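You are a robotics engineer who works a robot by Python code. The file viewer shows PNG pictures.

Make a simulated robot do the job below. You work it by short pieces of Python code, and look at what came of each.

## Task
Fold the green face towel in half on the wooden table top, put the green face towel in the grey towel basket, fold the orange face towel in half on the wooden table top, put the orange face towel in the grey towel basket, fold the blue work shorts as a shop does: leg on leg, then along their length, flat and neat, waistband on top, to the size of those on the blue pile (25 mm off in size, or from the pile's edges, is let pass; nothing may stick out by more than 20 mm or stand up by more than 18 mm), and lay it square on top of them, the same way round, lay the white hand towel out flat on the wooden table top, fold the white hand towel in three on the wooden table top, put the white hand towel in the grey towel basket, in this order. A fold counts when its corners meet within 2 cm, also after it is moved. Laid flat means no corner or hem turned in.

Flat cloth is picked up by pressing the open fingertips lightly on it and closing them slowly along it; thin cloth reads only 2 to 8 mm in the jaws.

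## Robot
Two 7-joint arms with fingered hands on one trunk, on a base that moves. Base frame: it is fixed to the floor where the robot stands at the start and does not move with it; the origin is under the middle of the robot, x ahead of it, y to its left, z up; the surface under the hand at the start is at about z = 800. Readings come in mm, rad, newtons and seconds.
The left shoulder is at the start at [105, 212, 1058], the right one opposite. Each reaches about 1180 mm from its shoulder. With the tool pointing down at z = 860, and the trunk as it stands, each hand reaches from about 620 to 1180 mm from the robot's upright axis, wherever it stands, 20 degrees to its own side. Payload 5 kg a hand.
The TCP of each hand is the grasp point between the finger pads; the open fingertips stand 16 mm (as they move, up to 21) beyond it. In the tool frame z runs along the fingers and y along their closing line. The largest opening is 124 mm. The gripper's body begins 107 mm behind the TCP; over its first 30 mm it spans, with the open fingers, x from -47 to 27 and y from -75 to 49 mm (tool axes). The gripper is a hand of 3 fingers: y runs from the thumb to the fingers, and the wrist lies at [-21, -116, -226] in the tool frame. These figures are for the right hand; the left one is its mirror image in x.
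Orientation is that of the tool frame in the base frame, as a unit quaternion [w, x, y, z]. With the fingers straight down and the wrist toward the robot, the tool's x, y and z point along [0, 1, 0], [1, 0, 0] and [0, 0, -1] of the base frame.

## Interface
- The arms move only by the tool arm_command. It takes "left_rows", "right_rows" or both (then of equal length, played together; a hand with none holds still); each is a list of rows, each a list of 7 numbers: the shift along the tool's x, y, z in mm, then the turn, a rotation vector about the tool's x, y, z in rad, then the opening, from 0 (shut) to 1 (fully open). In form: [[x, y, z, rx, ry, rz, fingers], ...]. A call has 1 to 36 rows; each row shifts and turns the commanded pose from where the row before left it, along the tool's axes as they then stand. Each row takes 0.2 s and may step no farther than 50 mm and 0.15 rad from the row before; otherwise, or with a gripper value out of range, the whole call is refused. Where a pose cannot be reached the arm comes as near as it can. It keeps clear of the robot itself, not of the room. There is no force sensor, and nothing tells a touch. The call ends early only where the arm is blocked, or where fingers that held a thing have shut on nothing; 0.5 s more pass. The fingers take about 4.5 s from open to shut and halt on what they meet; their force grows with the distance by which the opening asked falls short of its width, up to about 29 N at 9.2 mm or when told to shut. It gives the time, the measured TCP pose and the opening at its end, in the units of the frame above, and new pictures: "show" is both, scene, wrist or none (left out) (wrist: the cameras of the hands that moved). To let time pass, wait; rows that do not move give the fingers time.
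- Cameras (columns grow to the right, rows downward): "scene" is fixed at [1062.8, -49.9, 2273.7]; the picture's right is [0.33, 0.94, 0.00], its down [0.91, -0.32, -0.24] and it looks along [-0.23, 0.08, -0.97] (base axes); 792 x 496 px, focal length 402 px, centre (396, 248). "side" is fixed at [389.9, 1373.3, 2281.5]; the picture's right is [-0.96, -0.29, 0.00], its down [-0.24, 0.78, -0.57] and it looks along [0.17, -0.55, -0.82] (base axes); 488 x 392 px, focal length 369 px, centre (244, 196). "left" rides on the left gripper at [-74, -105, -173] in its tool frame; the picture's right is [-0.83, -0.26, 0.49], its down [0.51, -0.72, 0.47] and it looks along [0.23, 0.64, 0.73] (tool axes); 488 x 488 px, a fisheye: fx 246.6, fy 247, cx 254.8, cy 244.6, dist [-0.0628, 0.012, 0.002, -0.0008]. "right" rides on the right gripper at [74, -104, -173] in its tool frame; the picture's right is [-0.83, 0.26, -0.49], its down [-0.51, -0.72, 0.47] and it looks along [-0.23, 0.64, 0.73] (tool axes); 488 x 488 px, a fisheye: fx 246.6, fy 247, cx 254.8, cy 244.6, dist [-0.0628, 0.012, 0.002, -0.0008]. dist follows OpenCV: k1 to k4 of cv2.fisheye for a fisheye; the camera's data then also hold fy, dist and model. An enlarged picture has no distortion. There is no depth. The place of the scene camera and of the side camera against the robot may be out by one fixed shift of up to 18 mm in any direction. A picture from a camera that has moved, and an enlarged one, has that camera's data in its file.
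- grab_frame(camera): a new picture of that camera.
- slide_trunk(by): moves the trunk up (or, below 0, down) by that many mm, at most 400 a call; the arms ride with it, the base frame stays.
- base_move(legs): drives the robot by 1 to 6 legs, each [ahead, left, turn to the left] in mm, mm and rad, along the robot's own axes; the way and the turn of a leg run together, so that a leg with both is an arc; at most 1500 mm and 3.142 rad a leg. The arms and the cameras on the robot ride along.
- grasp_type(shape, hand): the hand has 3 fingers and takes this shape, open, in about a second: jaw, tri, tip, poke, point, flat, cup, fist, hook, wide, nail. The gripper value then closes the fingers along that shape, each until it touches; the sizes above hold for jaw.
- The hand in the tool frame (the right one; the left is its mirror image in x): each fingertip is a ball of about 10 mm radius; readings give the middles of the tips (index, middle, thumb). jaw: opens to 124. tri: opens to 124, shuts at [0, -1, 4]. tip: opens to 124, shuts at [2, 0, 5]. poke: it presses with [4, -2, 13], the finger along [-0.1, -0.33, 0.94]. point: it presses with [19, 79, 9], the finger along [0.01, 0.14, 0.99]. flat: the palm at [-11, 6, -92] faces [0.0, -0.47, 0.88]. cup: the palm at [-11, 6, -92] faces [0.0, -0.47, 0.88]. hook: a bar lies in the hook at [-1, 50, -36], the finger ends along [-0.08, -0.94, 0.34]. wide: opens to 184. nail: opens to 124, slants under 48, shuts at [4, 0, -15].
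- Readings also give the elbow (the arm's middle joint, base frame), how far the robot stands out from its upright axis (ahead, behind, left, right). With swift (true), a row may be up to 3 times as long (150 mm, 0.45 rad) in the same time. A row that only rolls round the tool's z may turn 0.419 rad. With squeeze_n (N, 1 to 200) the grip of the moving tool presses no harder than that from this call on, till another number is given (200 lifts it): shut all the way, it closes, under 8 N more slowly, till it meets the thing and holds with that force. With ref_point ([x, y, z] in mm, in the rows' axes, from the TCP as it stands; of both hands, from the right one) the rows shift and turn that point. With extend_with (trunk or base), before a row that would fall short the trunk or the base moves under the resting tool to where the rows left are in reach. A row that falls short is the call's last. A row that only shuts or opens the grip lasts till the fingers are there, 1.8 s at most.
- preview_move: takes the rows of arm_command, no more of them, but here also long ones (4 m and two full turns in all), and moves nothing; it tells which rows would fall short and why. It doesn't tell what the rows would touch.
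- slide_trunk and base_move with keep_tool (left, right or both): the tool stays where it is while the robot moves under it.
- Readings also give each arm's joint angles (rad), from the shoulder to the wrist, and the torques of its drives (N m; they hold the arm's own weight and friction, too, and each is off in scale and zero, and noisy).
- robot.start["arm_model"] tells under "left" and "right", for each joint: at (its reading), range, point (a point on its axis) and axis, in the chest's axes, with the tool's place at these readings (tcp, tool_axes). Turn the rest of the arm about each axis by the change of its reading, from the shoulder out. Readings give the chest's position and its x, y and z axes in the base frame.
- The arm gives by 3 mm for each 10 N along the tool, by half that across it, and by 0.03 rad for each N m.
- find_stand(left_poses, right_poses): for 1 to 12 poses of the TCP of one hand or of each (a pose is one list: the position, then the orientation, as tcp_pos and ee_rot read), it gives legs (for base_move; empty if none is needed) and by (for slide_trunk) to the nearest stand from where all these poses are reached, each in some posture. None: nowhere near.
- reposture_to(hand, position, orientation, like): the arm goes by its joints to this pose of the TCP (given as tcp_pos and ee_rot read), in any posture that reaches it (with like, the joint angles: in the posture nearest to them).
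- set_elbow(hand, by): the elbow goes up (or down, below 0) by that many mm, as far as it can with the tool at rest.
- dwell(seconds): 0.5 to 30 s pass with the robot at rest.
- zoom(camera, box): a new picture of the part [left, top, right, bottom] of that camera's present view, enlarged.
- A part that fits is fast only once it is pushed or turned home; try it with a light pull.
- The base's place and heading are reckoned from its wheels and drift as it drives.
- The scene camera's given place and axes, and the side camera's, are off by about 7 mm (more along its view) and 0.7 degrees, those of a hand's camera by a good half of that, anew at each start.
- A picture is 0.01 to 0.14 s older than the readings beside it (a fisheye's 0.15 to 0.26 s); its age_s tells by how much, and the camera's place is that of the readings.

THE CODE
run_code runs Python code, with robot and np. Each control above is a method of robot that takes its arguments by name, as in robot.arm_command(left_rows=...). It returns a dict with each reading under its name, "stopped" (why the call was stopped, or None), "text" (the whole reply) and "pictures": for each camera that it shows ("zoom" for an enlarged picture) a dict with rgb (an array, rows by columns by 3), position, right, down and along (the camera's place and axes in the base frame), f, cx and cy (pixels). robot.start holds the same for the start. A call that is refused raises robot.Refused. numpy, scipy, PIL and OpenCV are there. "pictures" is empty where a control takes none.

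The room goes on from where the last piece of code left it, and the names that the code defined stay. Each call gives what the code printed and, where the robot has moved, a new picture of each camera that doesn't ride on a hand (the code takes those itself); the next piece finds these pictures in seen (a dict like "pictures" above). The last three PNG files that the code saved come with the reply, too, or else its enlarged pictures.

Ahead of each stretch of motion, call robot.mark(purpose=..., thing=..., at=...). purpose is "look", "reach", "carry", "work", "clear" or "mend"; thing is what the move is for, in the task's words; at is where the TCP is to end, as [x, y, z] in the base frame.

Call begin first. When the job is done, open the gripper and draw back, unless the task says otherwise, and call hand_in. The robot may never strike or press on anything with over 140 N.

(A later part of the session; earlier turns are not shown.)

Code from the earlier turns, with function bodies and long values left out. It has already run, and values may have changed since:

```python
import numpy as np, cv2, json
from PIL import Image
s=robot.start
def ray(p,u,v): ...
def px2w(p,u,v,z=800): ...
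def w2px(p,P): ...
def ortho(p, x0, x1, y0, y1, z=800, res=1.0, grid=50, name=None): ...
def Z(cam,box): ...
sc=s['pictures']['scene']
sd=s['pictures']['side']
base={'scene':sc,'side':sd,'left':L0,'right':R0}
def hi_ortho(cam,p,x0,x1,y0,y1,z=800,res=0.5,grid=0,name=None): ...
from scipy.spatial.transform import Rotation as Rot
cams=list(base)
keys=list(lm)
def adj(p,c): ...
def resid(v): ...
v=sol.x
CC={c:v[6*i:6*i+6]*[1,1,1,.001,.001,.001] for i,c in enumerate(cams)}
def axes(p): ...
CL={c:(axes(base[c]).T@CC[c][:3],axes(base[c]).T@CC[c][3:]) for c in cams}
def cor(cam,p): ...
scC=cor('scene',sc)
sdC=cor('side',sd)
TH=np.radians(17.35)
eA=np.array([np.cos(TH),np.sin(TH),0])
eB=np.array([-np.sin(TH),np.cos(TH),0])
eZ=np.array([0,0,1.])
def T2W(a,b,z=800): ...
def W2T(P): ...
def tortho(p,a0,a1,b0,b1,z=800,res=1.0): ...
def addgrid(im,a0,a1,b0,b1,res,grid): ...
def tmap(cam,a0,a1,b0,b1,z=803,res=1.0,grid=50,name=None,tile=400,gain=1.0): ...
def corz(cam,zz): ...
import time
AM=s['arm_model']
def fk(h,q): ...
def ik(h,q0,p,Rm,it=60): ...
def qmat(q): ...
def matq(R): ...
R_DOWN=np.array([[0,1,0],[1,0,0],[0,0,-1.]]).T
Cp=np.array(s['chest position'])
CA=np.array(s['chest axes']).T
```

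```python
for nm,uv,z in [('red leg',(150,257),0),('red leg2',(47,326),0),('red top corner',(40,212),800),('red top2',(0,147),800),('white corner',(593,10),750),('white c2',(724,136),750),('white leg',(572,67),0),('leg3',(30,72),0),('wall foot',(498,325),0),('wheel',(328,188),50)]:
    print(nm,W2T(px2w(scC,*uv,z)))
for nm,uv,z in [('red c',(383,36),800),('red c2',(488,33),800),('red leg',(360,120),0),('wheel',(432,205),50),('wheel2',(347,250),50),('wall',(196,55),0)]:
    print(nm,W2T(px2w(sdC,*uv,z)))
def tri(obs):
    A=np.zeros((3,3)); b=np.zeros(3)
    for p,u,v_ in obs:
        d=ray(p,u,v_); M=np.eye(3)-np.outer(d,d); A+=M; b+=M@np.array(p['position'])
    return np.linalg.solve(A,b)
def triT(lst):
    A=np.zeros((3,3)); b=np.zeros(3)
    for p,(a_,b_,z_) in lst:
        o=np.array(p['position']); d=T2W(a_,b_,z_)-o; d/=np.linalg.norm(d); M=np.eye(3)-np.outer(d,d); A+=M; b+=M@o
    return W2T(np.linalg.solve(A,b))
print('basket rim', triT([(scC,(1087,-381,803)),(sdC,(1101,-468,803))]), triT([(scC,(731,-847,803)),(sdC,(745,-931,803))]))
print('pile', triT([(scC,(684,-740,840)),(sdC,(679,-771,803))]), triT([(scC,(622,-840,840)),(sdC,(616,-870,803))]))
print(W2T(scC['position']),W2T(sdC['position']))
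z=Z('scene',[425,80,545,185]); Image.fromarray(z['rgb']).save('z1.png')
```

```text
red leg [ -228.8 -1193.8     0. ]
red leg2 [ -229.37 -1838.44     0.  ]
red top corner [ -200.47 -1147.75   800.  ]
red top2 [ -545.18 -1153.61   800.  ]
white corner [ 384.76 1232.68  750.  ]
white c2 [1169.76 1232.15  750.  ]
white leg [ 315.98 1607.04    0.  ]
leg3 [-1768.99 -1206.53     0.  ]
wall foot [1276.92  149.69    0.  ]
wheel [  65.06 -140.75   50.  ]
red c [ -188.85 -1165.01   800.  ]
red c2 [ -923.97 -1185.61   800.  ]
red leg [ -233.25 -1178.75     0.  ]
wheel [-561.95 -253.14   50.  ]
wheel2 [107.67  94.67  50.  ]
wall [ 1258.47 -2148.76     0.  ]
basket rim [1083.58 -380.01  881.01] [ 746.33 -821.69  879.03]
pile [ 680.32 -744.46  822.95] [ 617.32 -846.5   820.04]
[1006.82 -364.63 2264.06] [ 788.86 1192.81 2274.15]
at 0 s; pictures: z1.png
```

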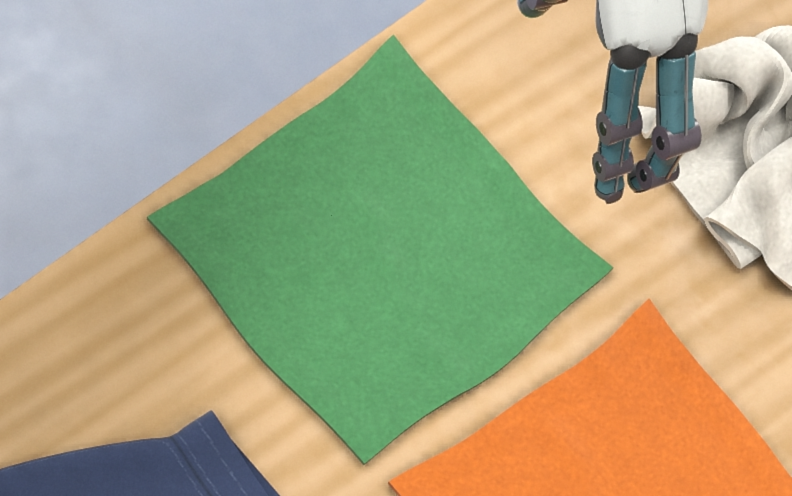

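```python
ST=dict(s); CMD={}; GR={'left':1.0,'right':1.0}
def upd(r):
    for k,v_ in r.items():
        if k not in('pictures','text'): ST[k]=v_
    return r
def sync(hs=('left','right')):
    for h in hs: CMD[h]=(np.array(ST[h+'_tcp_pos'],float),qmat(ST[h+'_ee_rot']))
def drive(a,b,th=None,**kw):
    x,y,hd=ST['robot x, y, heading']; th=TH if th is None else th
    d=T2W(a,b)[:2]-[x,y]; c,sn=np.cos(hd),np.sin(hd); d=np.array([c*d[0]+sn*d[1],-sn*d[0]+c*d[1]]); t=th-hd
    if abs(t)>1e-4:
        V=np.array([[np.sin(t)/t,-(1-np.cos(t))/t],[(1-np.cos(t))/t,np.sin(t)/t]]); d=np.linalg.solve(V,d)
    r=upd(robot.base_move(legs=[[float(d[0]),float(d[1]),float(t)]],**kw)); sync()
    x,y,hd=ST['robot x, y, heading']; print('base',W2T([x,y,0])[:2],np.degrees(hd-TH),r['stopped']); return r
robot.mark(purpose='reach',thing='green face towel',at=T2W(670,412,900).tolist())
t0=time.time(); r=drive(-190,412); print(r['text'],time.time()-t0)
```

```text
base [-185.07  409.94] -0.8488155002322945 None
clock: 4.3
left_tcp_pos: [14.2, 1043.3, 1134.9]
left_ee_rot: [-0.002, 0.599, 0.801, -0.003]
left_width: 123.8
left_shape: jaw
left_fingertips: [[-9.0, 70.8, 4.0], [16.2, 71.0, 5.2], [0.7, -71.1, 2.0]]
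left_joint angles: [-0.387, 1.44, 1.838, 1.957, 1.642, -1.71, 0.262]
left_joint torques: [8.94, 18.63, 14.14, -5.05, -0.01, 2.21, 0.2]
left_elbow: [-419.0, 1019.9, 1053.0]
right_tcp_pos: [261.9, 561.3, 1144.3]
right_ee_rot: [0.0, 0.599, 0.801, 0.004]
right_width: 123.8
right_shape: jaw
right_fingertips: [[9.8, 70.9, 3.4], [-16.0, 73.1, 5.1], [0.3, -72.3, 1.4]]
right_joint angles: [2.705, 0.466, -1.342, 2.028, 1.496, -1.77, 1.539]
right_joint torques: [31.69, -2.0, 14.43, -8.65, -1.5, 0.15, -0.03]
right_elbow: [288.9, 96.0, 1269.0]
trunk travel left (down, up): [-247.0, 317.0]
robot x, y, heading: [-298.9, 336.1, 0.288]
stands out: [690.0, 300.0, 760.0, 480.0]
chest position: [-211.5, 361.0, 1070.4]
chest axes: [[0.7606, 0.2238, -0.6094], [-0.2825, 0.9593, -0.0002], [0.5845, 0.1723, 0.7929]] 3.550567150115967
at 4 s; pictures: scene, side
```

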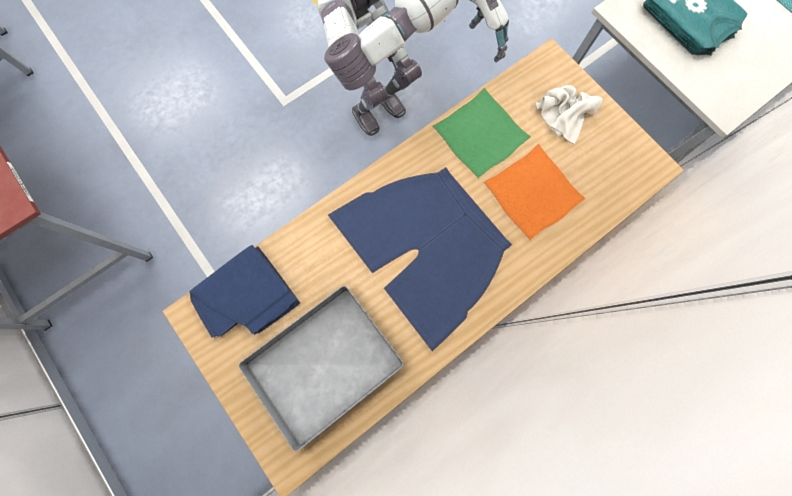

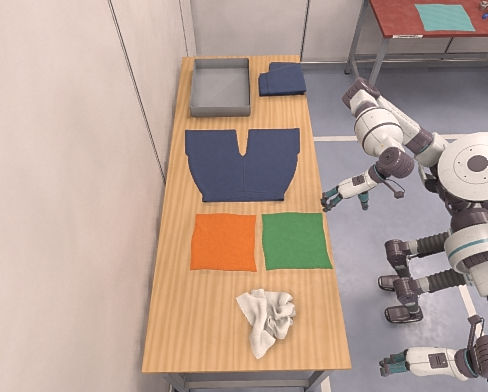

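```python
from scipy.interpolate import PchipInterpolator
from scipy.spatial.transform import Slerp
REF=tmap('scene',380,1200,-1000,1000,res=1.0,grid=0)
RT=np.array([eA,eB,eZ]).T
def ori(yaw=0,pitch=0,roll=0):
    # degrees; yaw to the left about the upright, pitch>0: fingers point away (along tool +y), roll about tool y
    return RT@Rot.from_euler('z',yaw,degrees=True).as_matrix()@R_DOWN@Rot.from_euler('x',-pitch,degrees=True).as_matrix()@Rot.from_euler('y',roll,degrees=True).as_matrix()
OFF={'left':np.zeros(3),'right':np.zeros(3)}   # true(table) = told(table)+OFF
def P(h,a,b,z): return RT@(np.array([a,b,z],float)-OFF[h])
def here(h): return W2T(ST[h+'_tcp_pos'])+OFF[h]
def cmdT(h): return W2T(CMD[h][0])+OFF[h]
def mkrows(h,poses):
    p,R=CMD[h]; rows=[]
    for (p2,R2,g) in poses:
        d=R.T@(p2-p); rv=Rot.from_matrix(R.T@R2).as_rotvec()
        rows.append([float(x) for x in d]+[float(x) for x in rv]+[float(np.clip(g,0,1))]); p,R=p2,R2
    return rows
def plan(wps,step=40,rstep=0.12,n=None,ease=True):
    # wps: {hand:[(a,b,z,R or None,g or None),...]} the same count for both hands; smooth path through them
    hs=list(wps); K=len(wps[hs[0]]); D={}
    for h in hs:
        ps=[CMD[h][0]]; Rs=[CMD[h][1]]; gs=[GR[h]]
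        for w in wps[h]:
            w=list(w)+[None]*(5-len(w))
            ps.append(P(h,*w[:3])); Rs.append(Rs[-1] if w[3] is None else w[3]); gs.append(gs[-1] if w[4] is None else w[4])
        D[h]=(np.array(ps),Rot.from_matrix(np.array(Rs)),np.array(gs))
    seg=np.max([np.maximum(np.linalg.norm(np.diff(D[h][0],axis=0),axis=1)/step,(D[h][1][:-1].inv()*D[h][1][1:]).magnitude()/rstep) for h in hs],axis=0)
    t=np.r_[0,np.cumsum(np.maximum(seg,0.05))]
    N=n or int(np.ceil(t[-1]*(1.15 if ease else 1)))+(1 if ease else 0)
    while True:
        if ease and N>=4:
            w=np.ones(N); w[0]=.5; w[-1]=.35; w[-2]=.75
        else: w=np.ones(N)
        u=np.minimum(np.cumsum(w)/w.sum()*t[-1],t[-1]); out={}
        for h in hs:
            pt=np.array([W2T(x) for x in D[h][0]])
            pp=(PchipInterpolator(t,pt,axis=0)(u))@RT.T; RR=Slerp(t,D[h][1])(u).as_matrix(); gg=np.interp(u,t,D[h][2])
            out[h]=list(zip(pp,RR,gg))
        ok=all(np.linalg.norm(r[:3])<49.5 and np.linalg.norm(r[3:6])<0.148 for h in hs for r in mkrows(h,out[h]))
        if ok: return out
        N+=1
def prev(pl):
    r=robot.preview_move(**{h+'_rows':mkrows(h,pl[h][:36]) for h in pl}); print(len(list(pl.values())[0]),'rows:',r['text']); return r
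def rep(hs=('left','right')):
    for h in hs:
        print(h,'at',here(h),'cmd',cmdT(h),'w',ST[h+'_width'],'q',np.array(ST[h+'_joint angles']))
def run(pl,quiet=False,**kw):
    N=len(list(pl.values())[0]); r=None
    for i in range(0,N,36):
        r=upd(robot.arm_command(**{h+'_rows':mkrows(h,pl[h][i:i+36]) for h in pl},**kw))
        for h in pl:
            p,R,g=pl[h][i:i+36][-1]; CMD[h]=(p,R); GR[h]=g
        if r['stopped']:
            print('STOPPED',r['stopped']); sync(list(pl)); break
    if not quiet: print('t',ST['clock']); rep(list(pl))
    return r
def go(left=None,right=None,step=40,rstep=0.12,n=None,ease=True,**kw):
    w={h:x for h,x in(('left',left),('right',right)) if x is not None}
    return run(plan(w,step,rstep,n,ease),**kw)
pl=plan({'left':[(560,640,1020,ori(),0.6),(665,530,900,ori(),0.33)],'right':[(570,310,1020,ori(),0.6),(670,293,900,ori(),0.33)]})
prev(pl)
tmap('scene',390,740,240,590,res=0.5,name='m.png');
z=Z('side',[250,55,315,105]); Image.fromarray(z['rgb']).resize((976,784)).save('z2.png'); 
```

```text
20 rows: every row is in reach
left fingertips at the last pose, as now bent (base frame): [[547.0, 717.0, 896.0], [540.0, 741.0, 895.0], [408.0, 683.0, 898.0]]
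right fingertips at the last pose, as now bent (base frame): [[617.0, 509.0, 896.0], [626.0, 485.0, 895.0], [483.0, 457.0, 898.0]]
at 4 s; pictures: scene, side, m.png, z2.png
```

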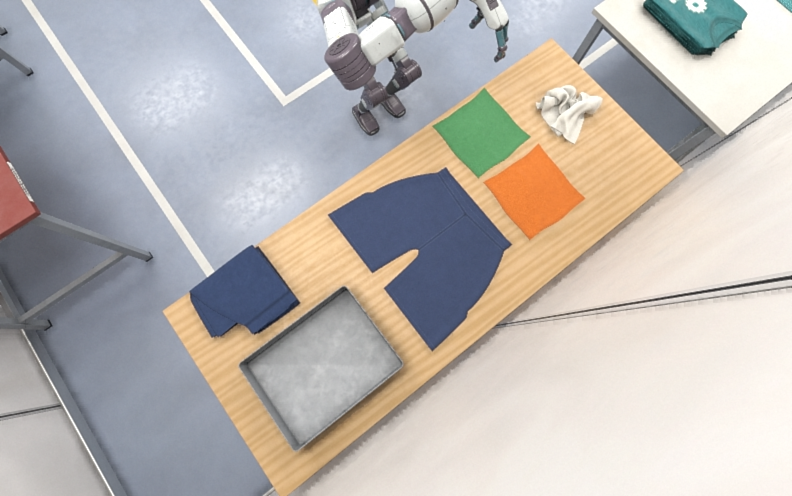

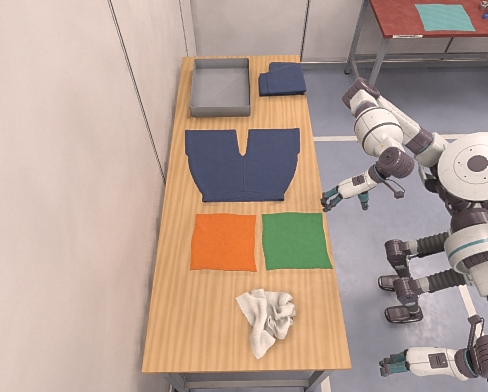

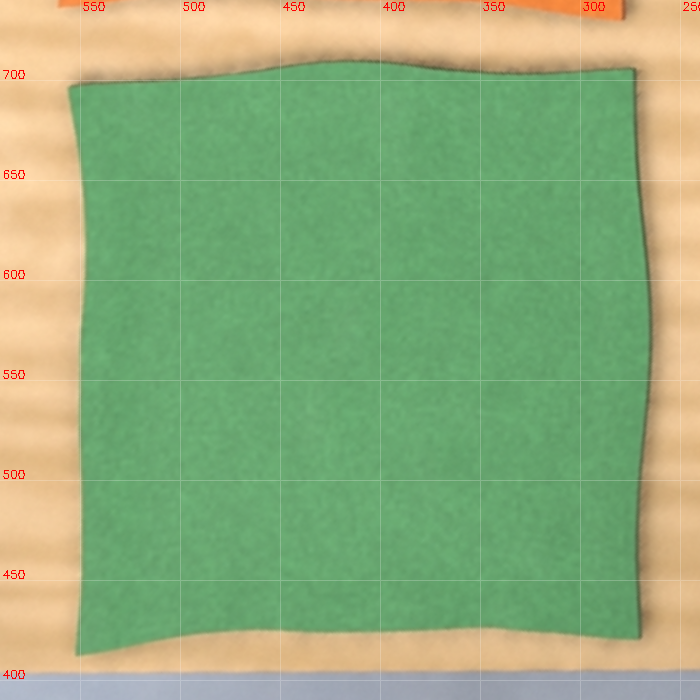

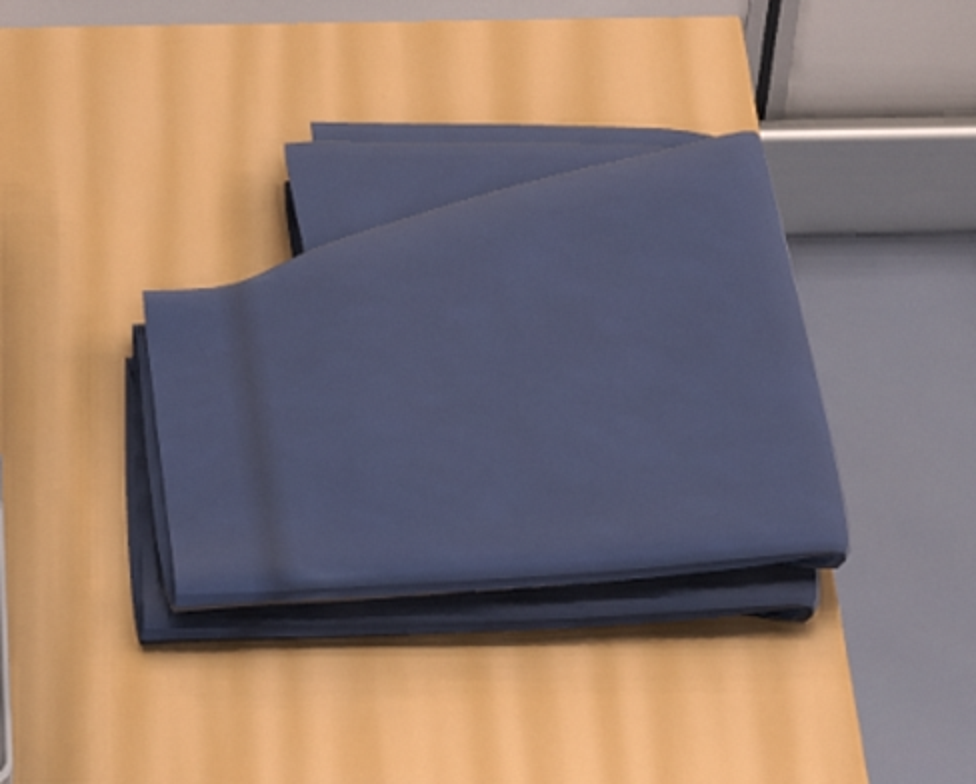

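```python
robot.mark(purpose='reach',thing='green face towel',at=T2W(665,530,820).tolist())
pl=plan({'left':[(560,660,1030,ori(),0.6),(660,532,880,ori(),0.33)],'right':[(580,305,1030,ori(),0.6),(667,294,880,ori(),0.33)]})
r=run(pl,show='wrist'); print(r['text'])
def wr(name='w.png'):
    ps={h:robot.grab_frame(camera=h)['pictures'][h] for h in('left','right')}
    Image.fromarray(np.hstack([ps['left']['rgb'],ps['right']['rgb']])).save(name); return ps
wr()
a_=tmap('left',390,760,200,620,res=0.7,grid=0); b_=tmap('right',390,760,200,620,res=0.7,grid=0)
Image.fromarray(np.hstack([addgrid(x,390,760,200,620,0.7,50) for x in(a_,b_)])).save('m.png')
```

```text
t 9.4
left at [660.86 532.14 879.3 ] cmd [660. 532. 880.] w 41.0 q [-0.8   2.37  1.51  1.81  1.07 -1.28  1.15]
right at [666.47 293.93 879.7 ] cmd [667. 294. 880.] w 42.7 q [ 2.29  0.7  -1.56  1.77  1.05 -1.3   1.12]
clock: 9.4
left_tcp_pos: [472.1, 705.0, 879.3]
left_ee_rot: [0.0, 0.591, 0.806, 0.002]
left_width: 41.0
left_shape: jaw
left_fingertips: [[-8.1, 30.8, 5.1], [14.8, 30.0, 5.3], [-0.5, -30.6, 3.8]]
left_joint angles: [-0.799, 2.372, 1.515, 1.813, 1.073, -1.276, 1.147]
left_joint torques: [39.46, 1.64, 18.46, -4.55, -1.02, 1.31, 0.24]
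left_elbow: [9.1, 966.0, 1099.0]
right_tcp_pos: [548.5, 479.3, 879.7]
right_ee_rot: [0.001, 0.592, 0.806, 0.001]
right_width: 42.7
right_shape: jaw
right_fingertips: [[7.9, 29.6, 4.8], [-14.8, 31.3, 4.4], [0.0, -31.9, 4.1]]
right_joint angles: [2.29, 0.703, -1.559, 1.772, 1.054, -1.302, 1.119]
right_joint torques: [42.7, -1.63, 19.28, -0.2, -1.16, 0.56, 0.04]
right_elbow: [315.1, 0.9, 1084.1]
left joints allow a turn about the tool's z of: [1.92, -0.698]
right joints allow a turn about the tool's z of: [2.269, -3.491]
trunk travel left (down, up): [-247.0, 317.0]
robot x, y, heading: [-298.9, 336.2, 0.288]
stands out: [930.0, 300.0, 600.0, 570.0]
chest position: [-211.5, 360.8, 1070.8]
chest axes: [[0.7609, 0.2239, -0.6091], [-0.2824, 0.9593, 0.0], [0.5843, 0.172, 0.7931]]
at 9 s; pictures: scene, side, w.png, m.png
```

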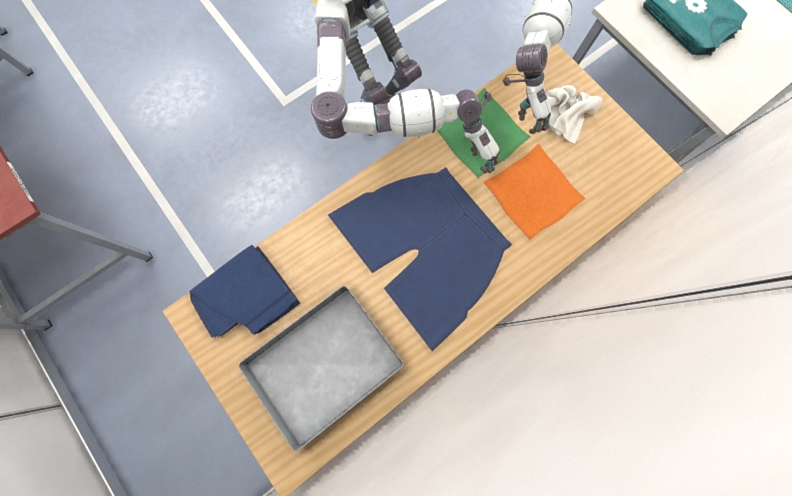

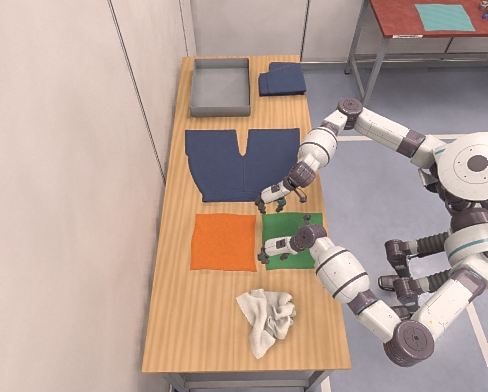

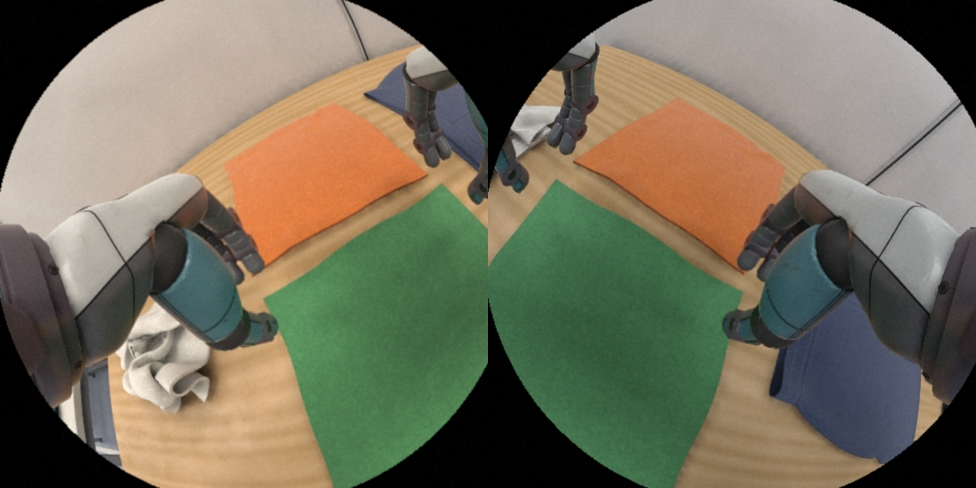

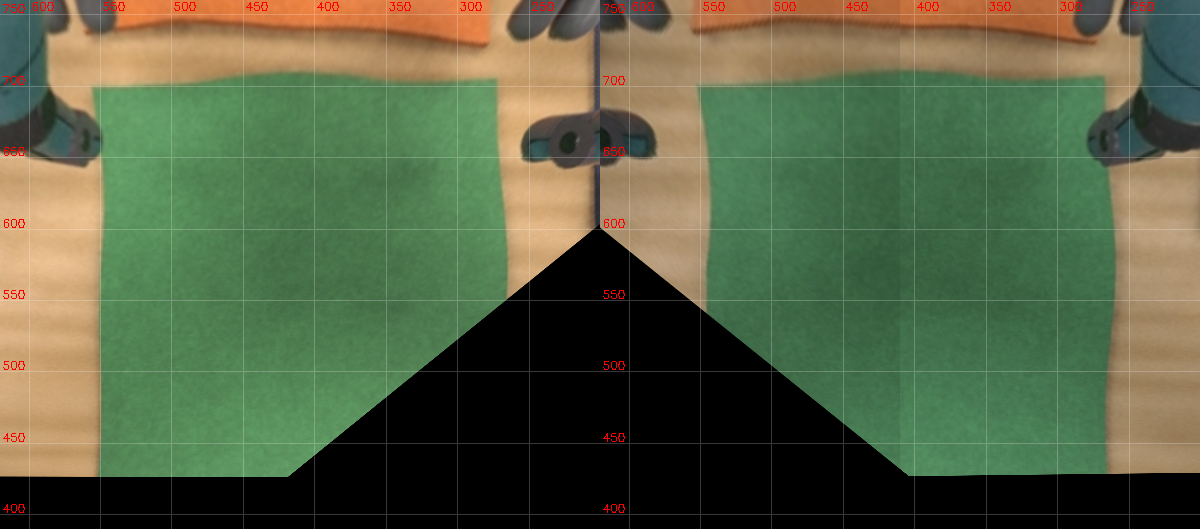

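```python
OFF['left']=np.array([-1.,0,0]); OFF['right']=np.array([-1.,5,0])
def info():
    for h in('left','right'):
        print(h,'dz %.1f'%(here(h)[2]-cmdT(h)[2]),'at',here(h),'w',ST[h+'_width'],'tips',ST[h+'_fingertips'],'tau',ST[h+'_joint torques'][:6])
go(left=[(659,532,823)],right=[(667,295,823)],step=25,quiet=True); info()
def hz(h,pt,half=45,z=None):
    p=cor(h,robot.grab_frame(camera=h)['pictures'][h]); uv=w2px(p,pt)
    return Z(h,[max(0,uv[0]-half),max(0,uv[1]-half),min(488,uv[0]+half),min(488,uv[1]+half)])['rgb']
def tips(name='t.png',half=55,dz=0):
    Image.fromarray(np.hstack([hz(h,np.array(ST[h+'_tcp_pos'])-[0,0,dz],half) for h in('left','right')])).save(name)
def cross(name='c.png',half=50,dz=0):
    Image.fromarray(np.hstack([hz(o,np.array(ST[h+'_tcp_pos'])-[0,0,dz],half) for h,o in(('left','right'),('right','left'))])).save(name)
tips(); cross()
```

```text
left dz -0.8 at [659.67 532.2  822.2 ] w 41.0 tips [[-8.1, 30.8, 5.1], [14.8, 30.0, 5.3], [-0.5, -30.6, 3.8]] tau [38.99, 0.81, 18.7, -3.12, -0.96, 1.26]
right dz 0.3 at [666.94 294.9  823.3 ] w 42.7 tips [[7.9, 29.6, 4.8], [-14.8, 29.2, 3.9], [-0.5, -31.5, 4.5]] tau [40.54, -0.52, 16.28, -0.7, -1.25, 0.64]
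at 11 s; pictures: scene, side, t.png, c.png
```

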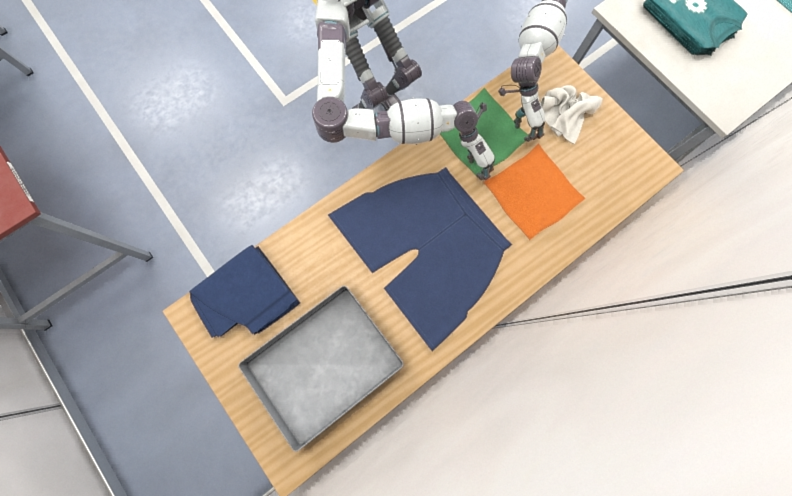

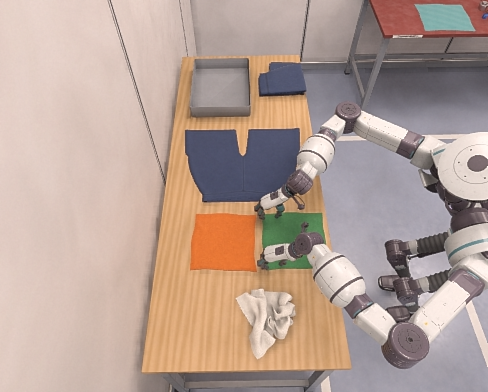

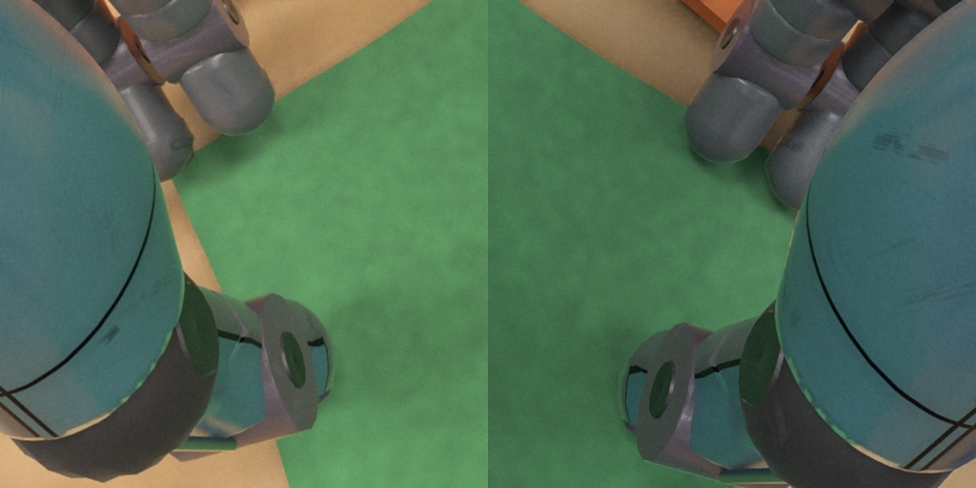

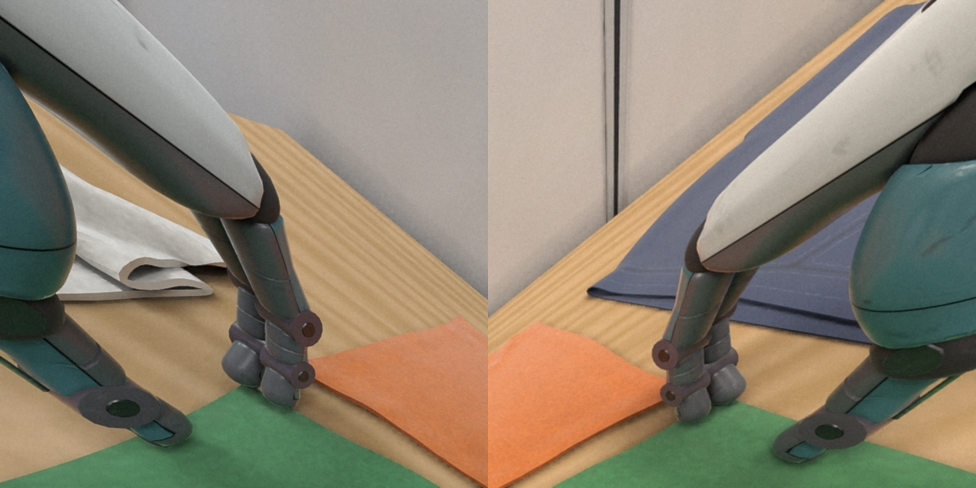

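```python
go(left=[(658,530,817)],right=[(667,295,817)],n=2,quiet=True); info(); cross()
```

```text
left dz 0.3 at [658.48 529.74 817.3 ] w 40.9 tips [[-8.1, 30.8, 5.1], [14.8, 30.0, 5.3], [-0.5, -30.6, 3.8]] tau [39.54, 0.66, 18.84, -2.81, -0.86, 0.93]
right dz 5.0 at [667.16 295.26 822.  ] w 40.6 tips [[9.4, 30.1, 5.0], [-15.4, 29.7, 4.5], [-0.1, -31.5, 4.0]] tau [34.93, -1.1, 13.74, 0.31, -0.28, 0.16]
at 11 s; pictures: scene, side, c.png
```

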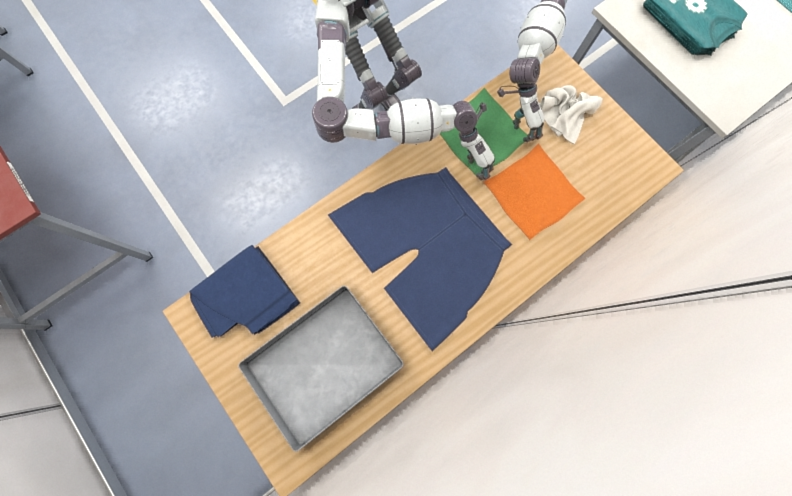

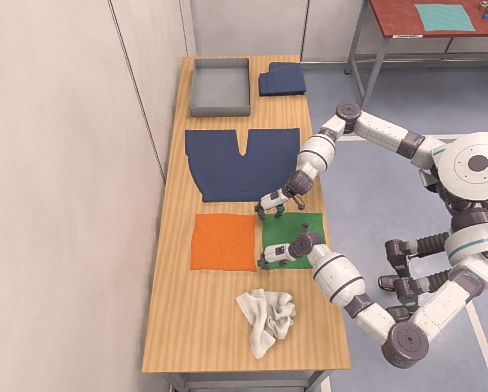

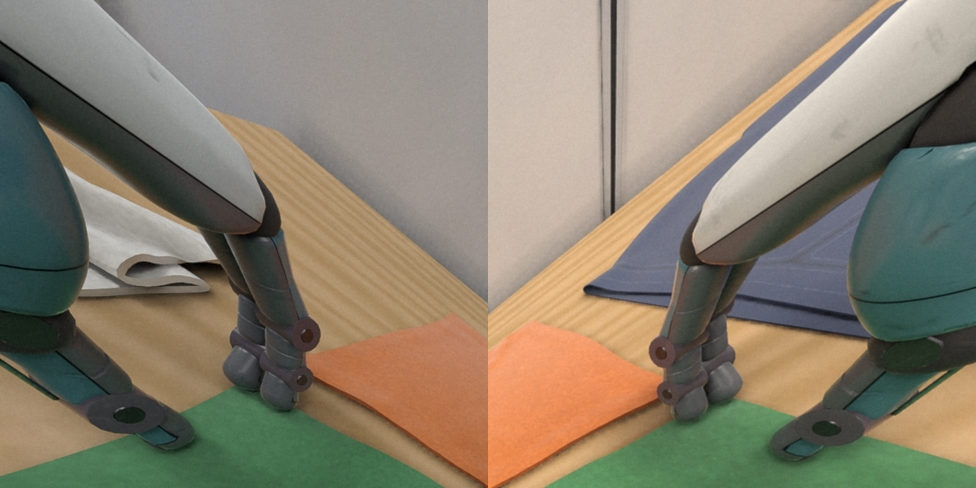

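```python
OFF['right'][2]=-5
def closing(spec,n=10,g1=0.0,**kw):
    # spec: {hand:(a,b,z) at the end}; opening falls evenly to g1
    pl={}
    for h,e in spec.items():
        p0,R=CMD[h]; p1=P(h,*e); g0=GR[h]
        pl[h]=[(p0+(p1-p0)*(i+1)/n,R,g0+(g1-g0)*(i+1)/n) for i in range(n)]+[(p1,R,g1)]*2
    return run(pl,**kw)
robot.mark(purpose='work',thing='green face towel',at=T2W(640,530,815).tolist())
go(left=[(658,530,814.5)],right=[(667,295,814.5)],n=1,quiet=True); info()
closing({'left':(639,530,815),'right':(648,295,815)}); info(); cross(); tips()
```

```text
left dz 1.4 at [658.19 529.83 815.9 ] w 40.7 tips [[-8.1, 30.8, 5.1], [14.8, 30.0, 5.3], [-0.5, -30.6, 3.8]] tau [37.35, 1.19, 17.83, -3.33, -0.76, 0.88]
right dz 2.7 at [667.03 295.51 817.2 ] w 40.9 tips [[9.4, 30.1, 5.0], [-16.2, 30.8, 5.0], [-0.1, -31.5, 4.0]] tau [38.03, -1.63, 16.32, -0.3, -0.69, 0.27]
t 15.0
left at [639.59 529.98 815.5 ] cmd [639. 530. 815.] w 4.2 q [-0.85  2.35  1.45  1.87  0.98 -1.22  1.24]
right at [647.69 295.99 817.1 ] cmd [648. 295. 815.] w 3.1 q [ 2.23  0.73 -1.59  1.83  0.97 -1.26  1.18]
left dz 0.5 at [639.59 529.98 815.5 ] w 4.2 tips [[-7.9, 11.7, 4.0], [15.2, 6.7, 2.1], [-0.9, -4.3, 1.0]] tau [36.14, 0.67, 17.3, -3.28, -0.61, 0.56]
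right dz 2.1 at [647.69 295.99 817.1 ] w 3.1 tips [[8.1, 14.0, 5.6], [-15.3, 7.1, 1.9], [1.9, -5.7, 0.6]] tau [37.42, -0.89, 15.56, -0.43, -0.63, -0.1]
at 15 s; pictures: scene, side, c.png, t.png
```

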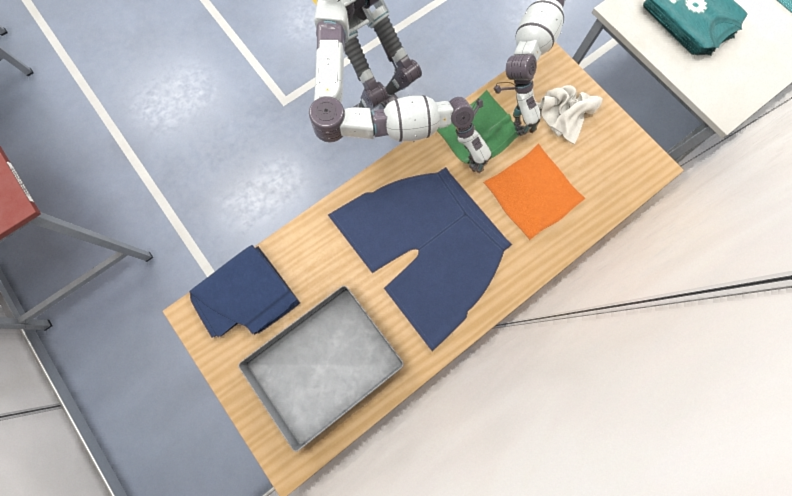

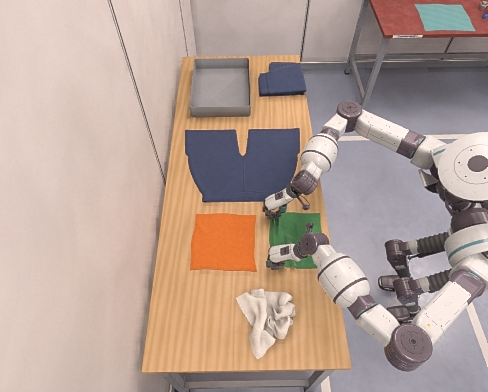

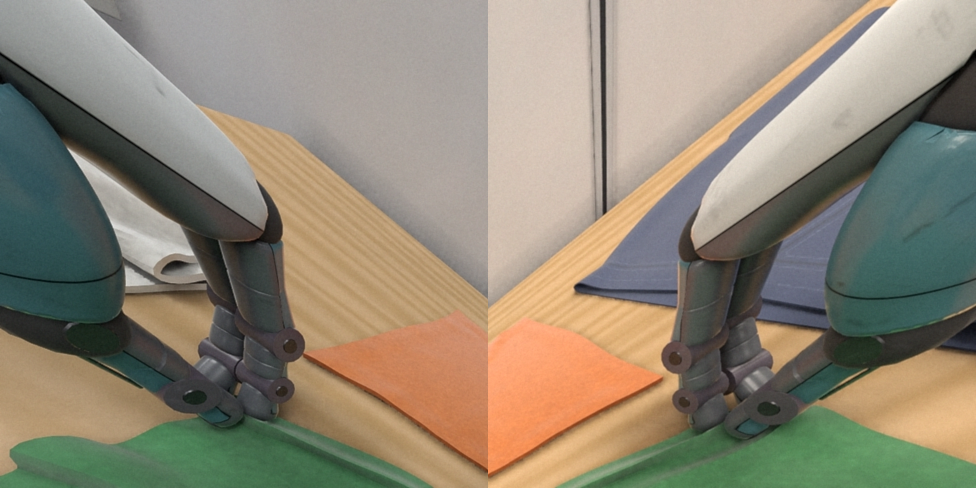

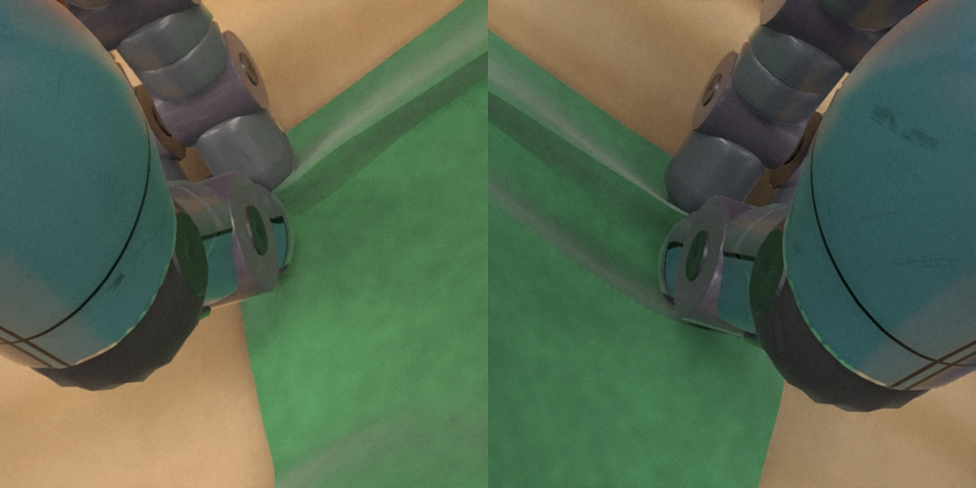

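```python
def both(a0,a1,b0,b1,cams=('scene','side'),z=803,res=0.7,grid=50,name='m.png',gain=1.0):
    Image.fromarray(np.hstack([addgrid(tmap(c,a0,a1,b0,b1,z=z,res=res,grid=0,gain=gain),a0,a1,b0,b1,res,grid) for c in cams])).save(name)
both(380,740,220,600,res=0.6); both(380,740,220,600,('left','right'),res=0.6,name='m2.png'); wr()
```

```text
at 16 s; pictures: m.png, m2.png, w.png
```

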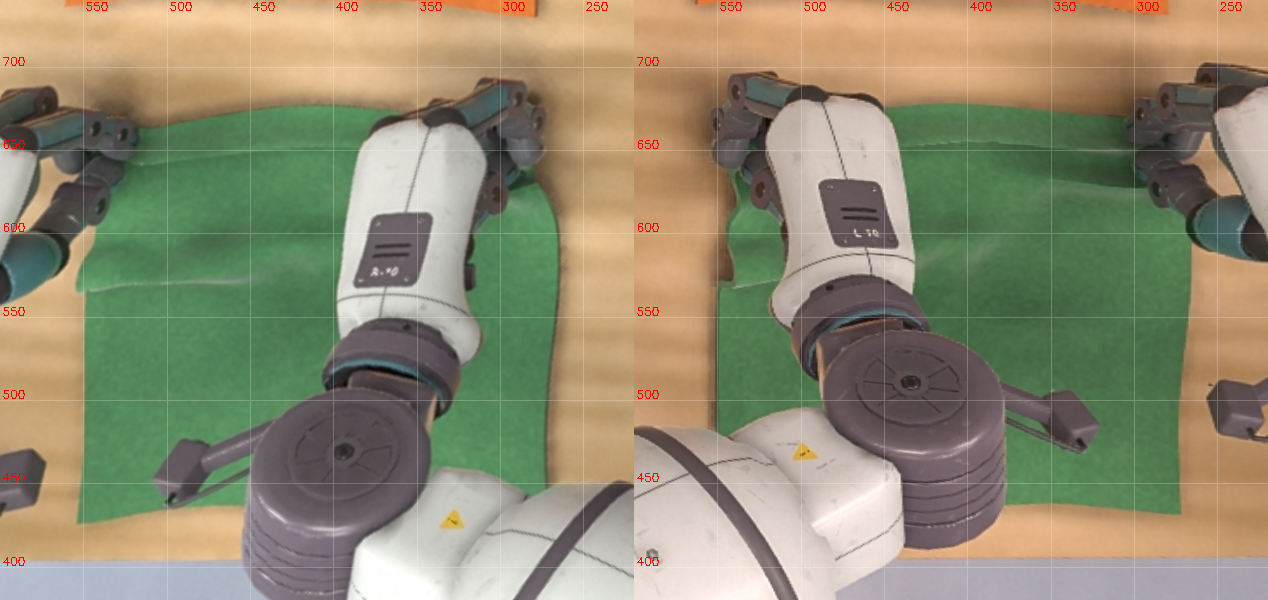

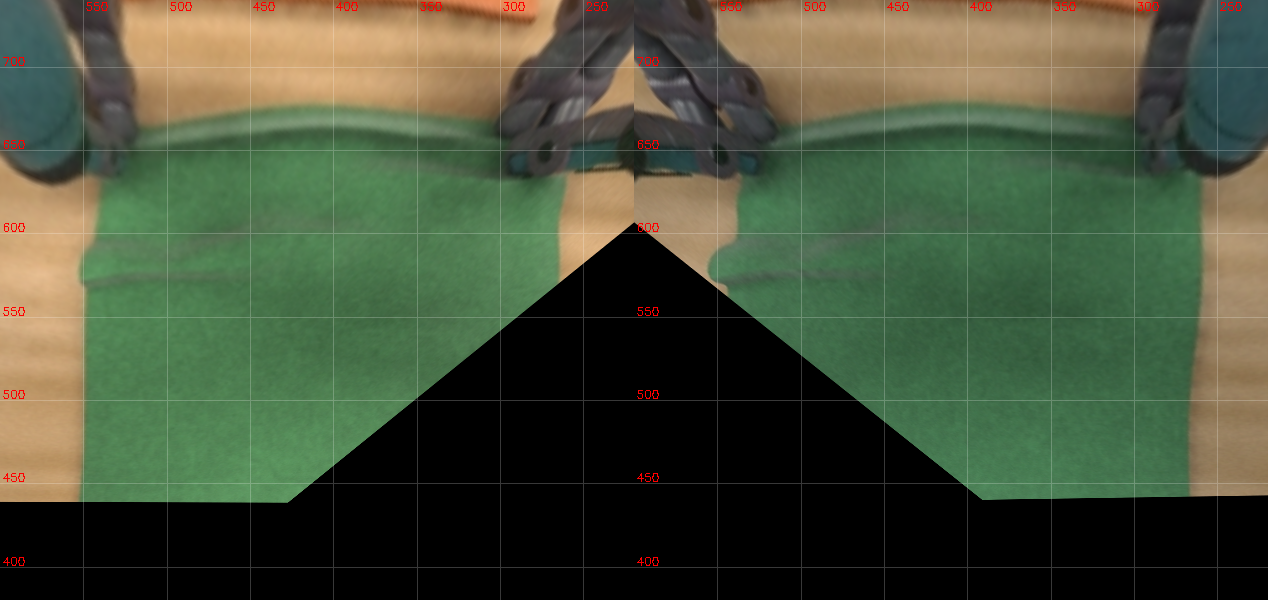

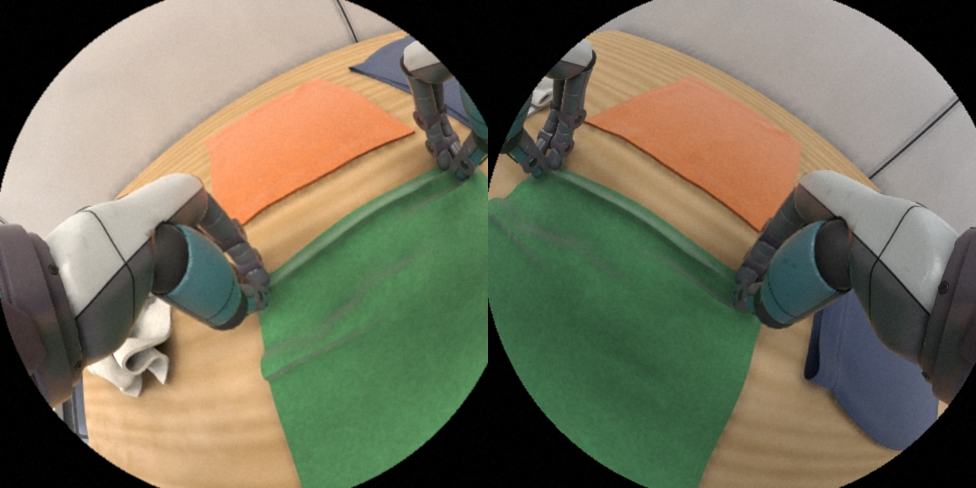

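```python
robot.mark(purpose='work',thing='green face towel',at=T2W(450,530,830).tolist())
go(left=[(640,530,850),(620,531,895),(575,531,920)],right=[(648,294,850),(626,293,895),(581,292,920)],step=20); info(); wr(); cross(half=70,dz=30)
```

```text
STOPPED stopped in row 9 (left hand): the held thing left the tool; the commanded pose is now the measured one
t 18.0
left at [580.21 530.73 917.1 ] cmd [580.21 530.73 917.1 ] w 0.0 q [-0.7   2.29  1.51  2.02  1.12 -1.36  1.25]
right at [584.45 292.08 917.8 ] cmd [584.45 292.08 917.8 ] w 0.0 q [ 2.36  0.8  -1.53  1.99  1.11 -1.41  1.21]
left dz 0.0 at [580.21 530.73 917.1 ] w 0.0 tips [[-11.7, 1.8, 4.1], [16.5, 2.0, 2.3], [0.8, 7.3, -2.8]] tau [35.73, 3.63, 18.38, -5.98, -0.92, 0.79]
right dz 0.0 at [584.45 292.08 917.8 ] w 0.0 tips [[13.7, 10.8, 5.5], [-14.9, 4.8, 1.9], [3.9, -5.0, 1.4]] tau [39.03, -3.58, 16.87, -2.31, -1.02, 0.7]
at 18 s; pictures: scene, side, w.png, c.png
```

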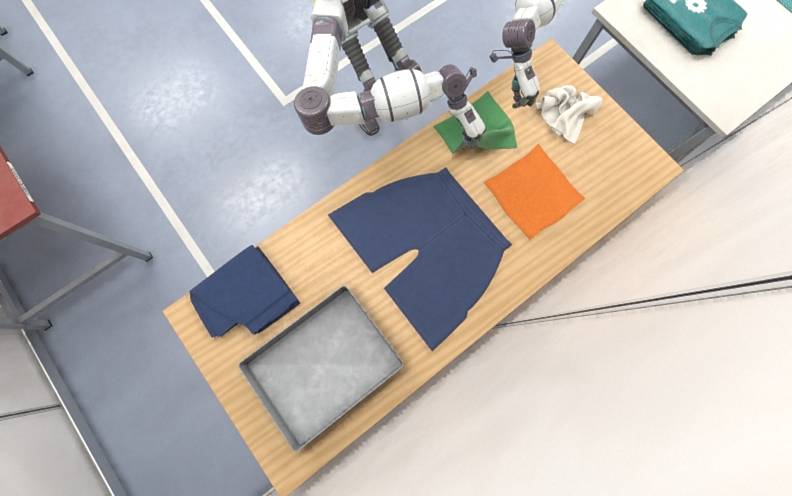

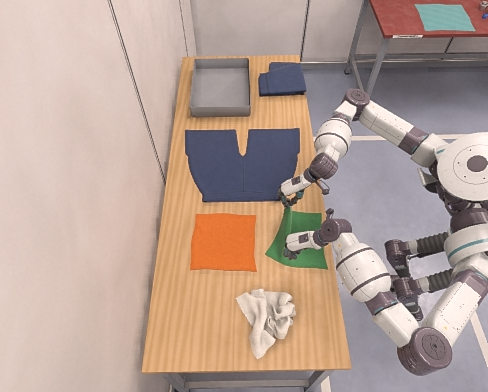

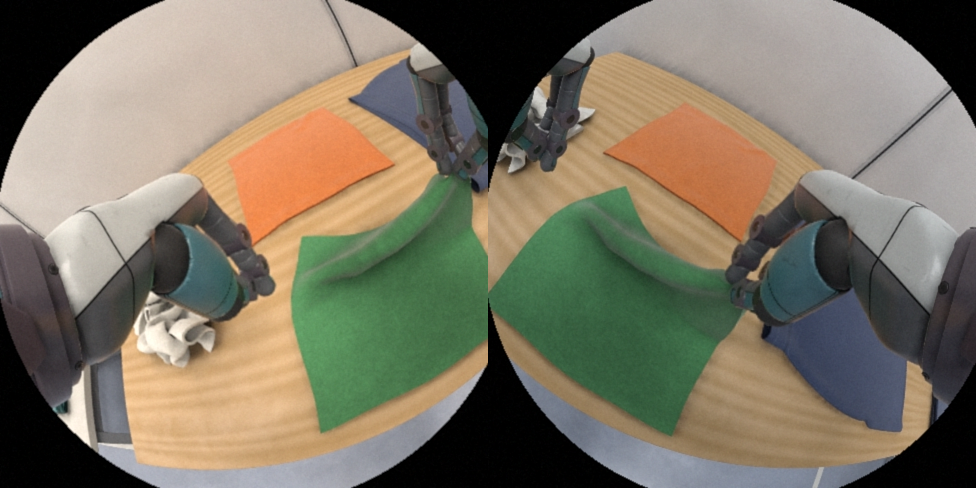

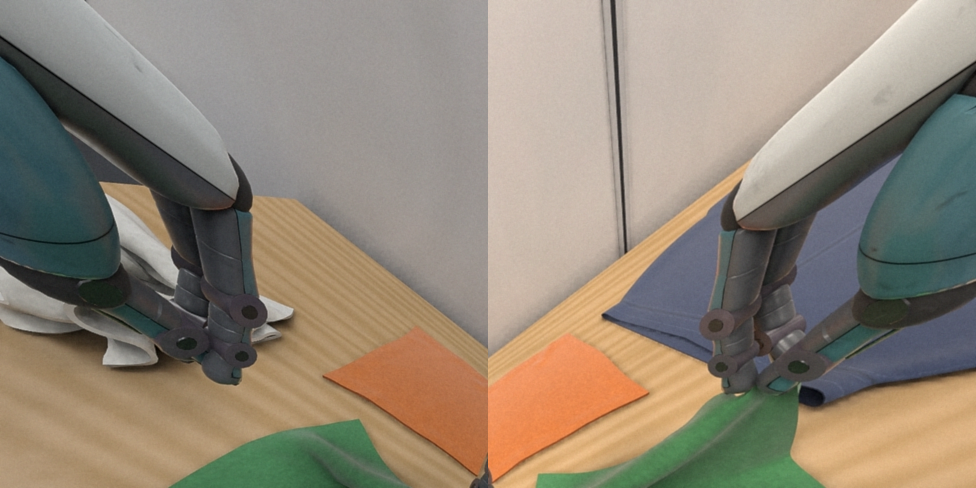

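```python
pt=np.array(ST['right_tcp_pos'])-[0,0,10]
ims=[hz('left',pt,22),hz('right',pt,35)]
Image.fromarray(np.hstack(ims)).save('t.png')
uv=w2px(scC,pt); a_=Z('scene',[uv[0]-20,uv[1]-14,uv[0]+20,uv[1]+14])['rgb']
uv=w2px(sdC,pt); b_=Z('side',[uv[0]-18,uv[1]-14,uv[0]+18,uv[1]+14])['rgb']
Image.fromarray(np.hstack([a_[:392],b_])).save('c.png')
both(380,740,220,600,res=0.6)
```

```text
at 18 s; pictures: t.png, c.png, m.png
```

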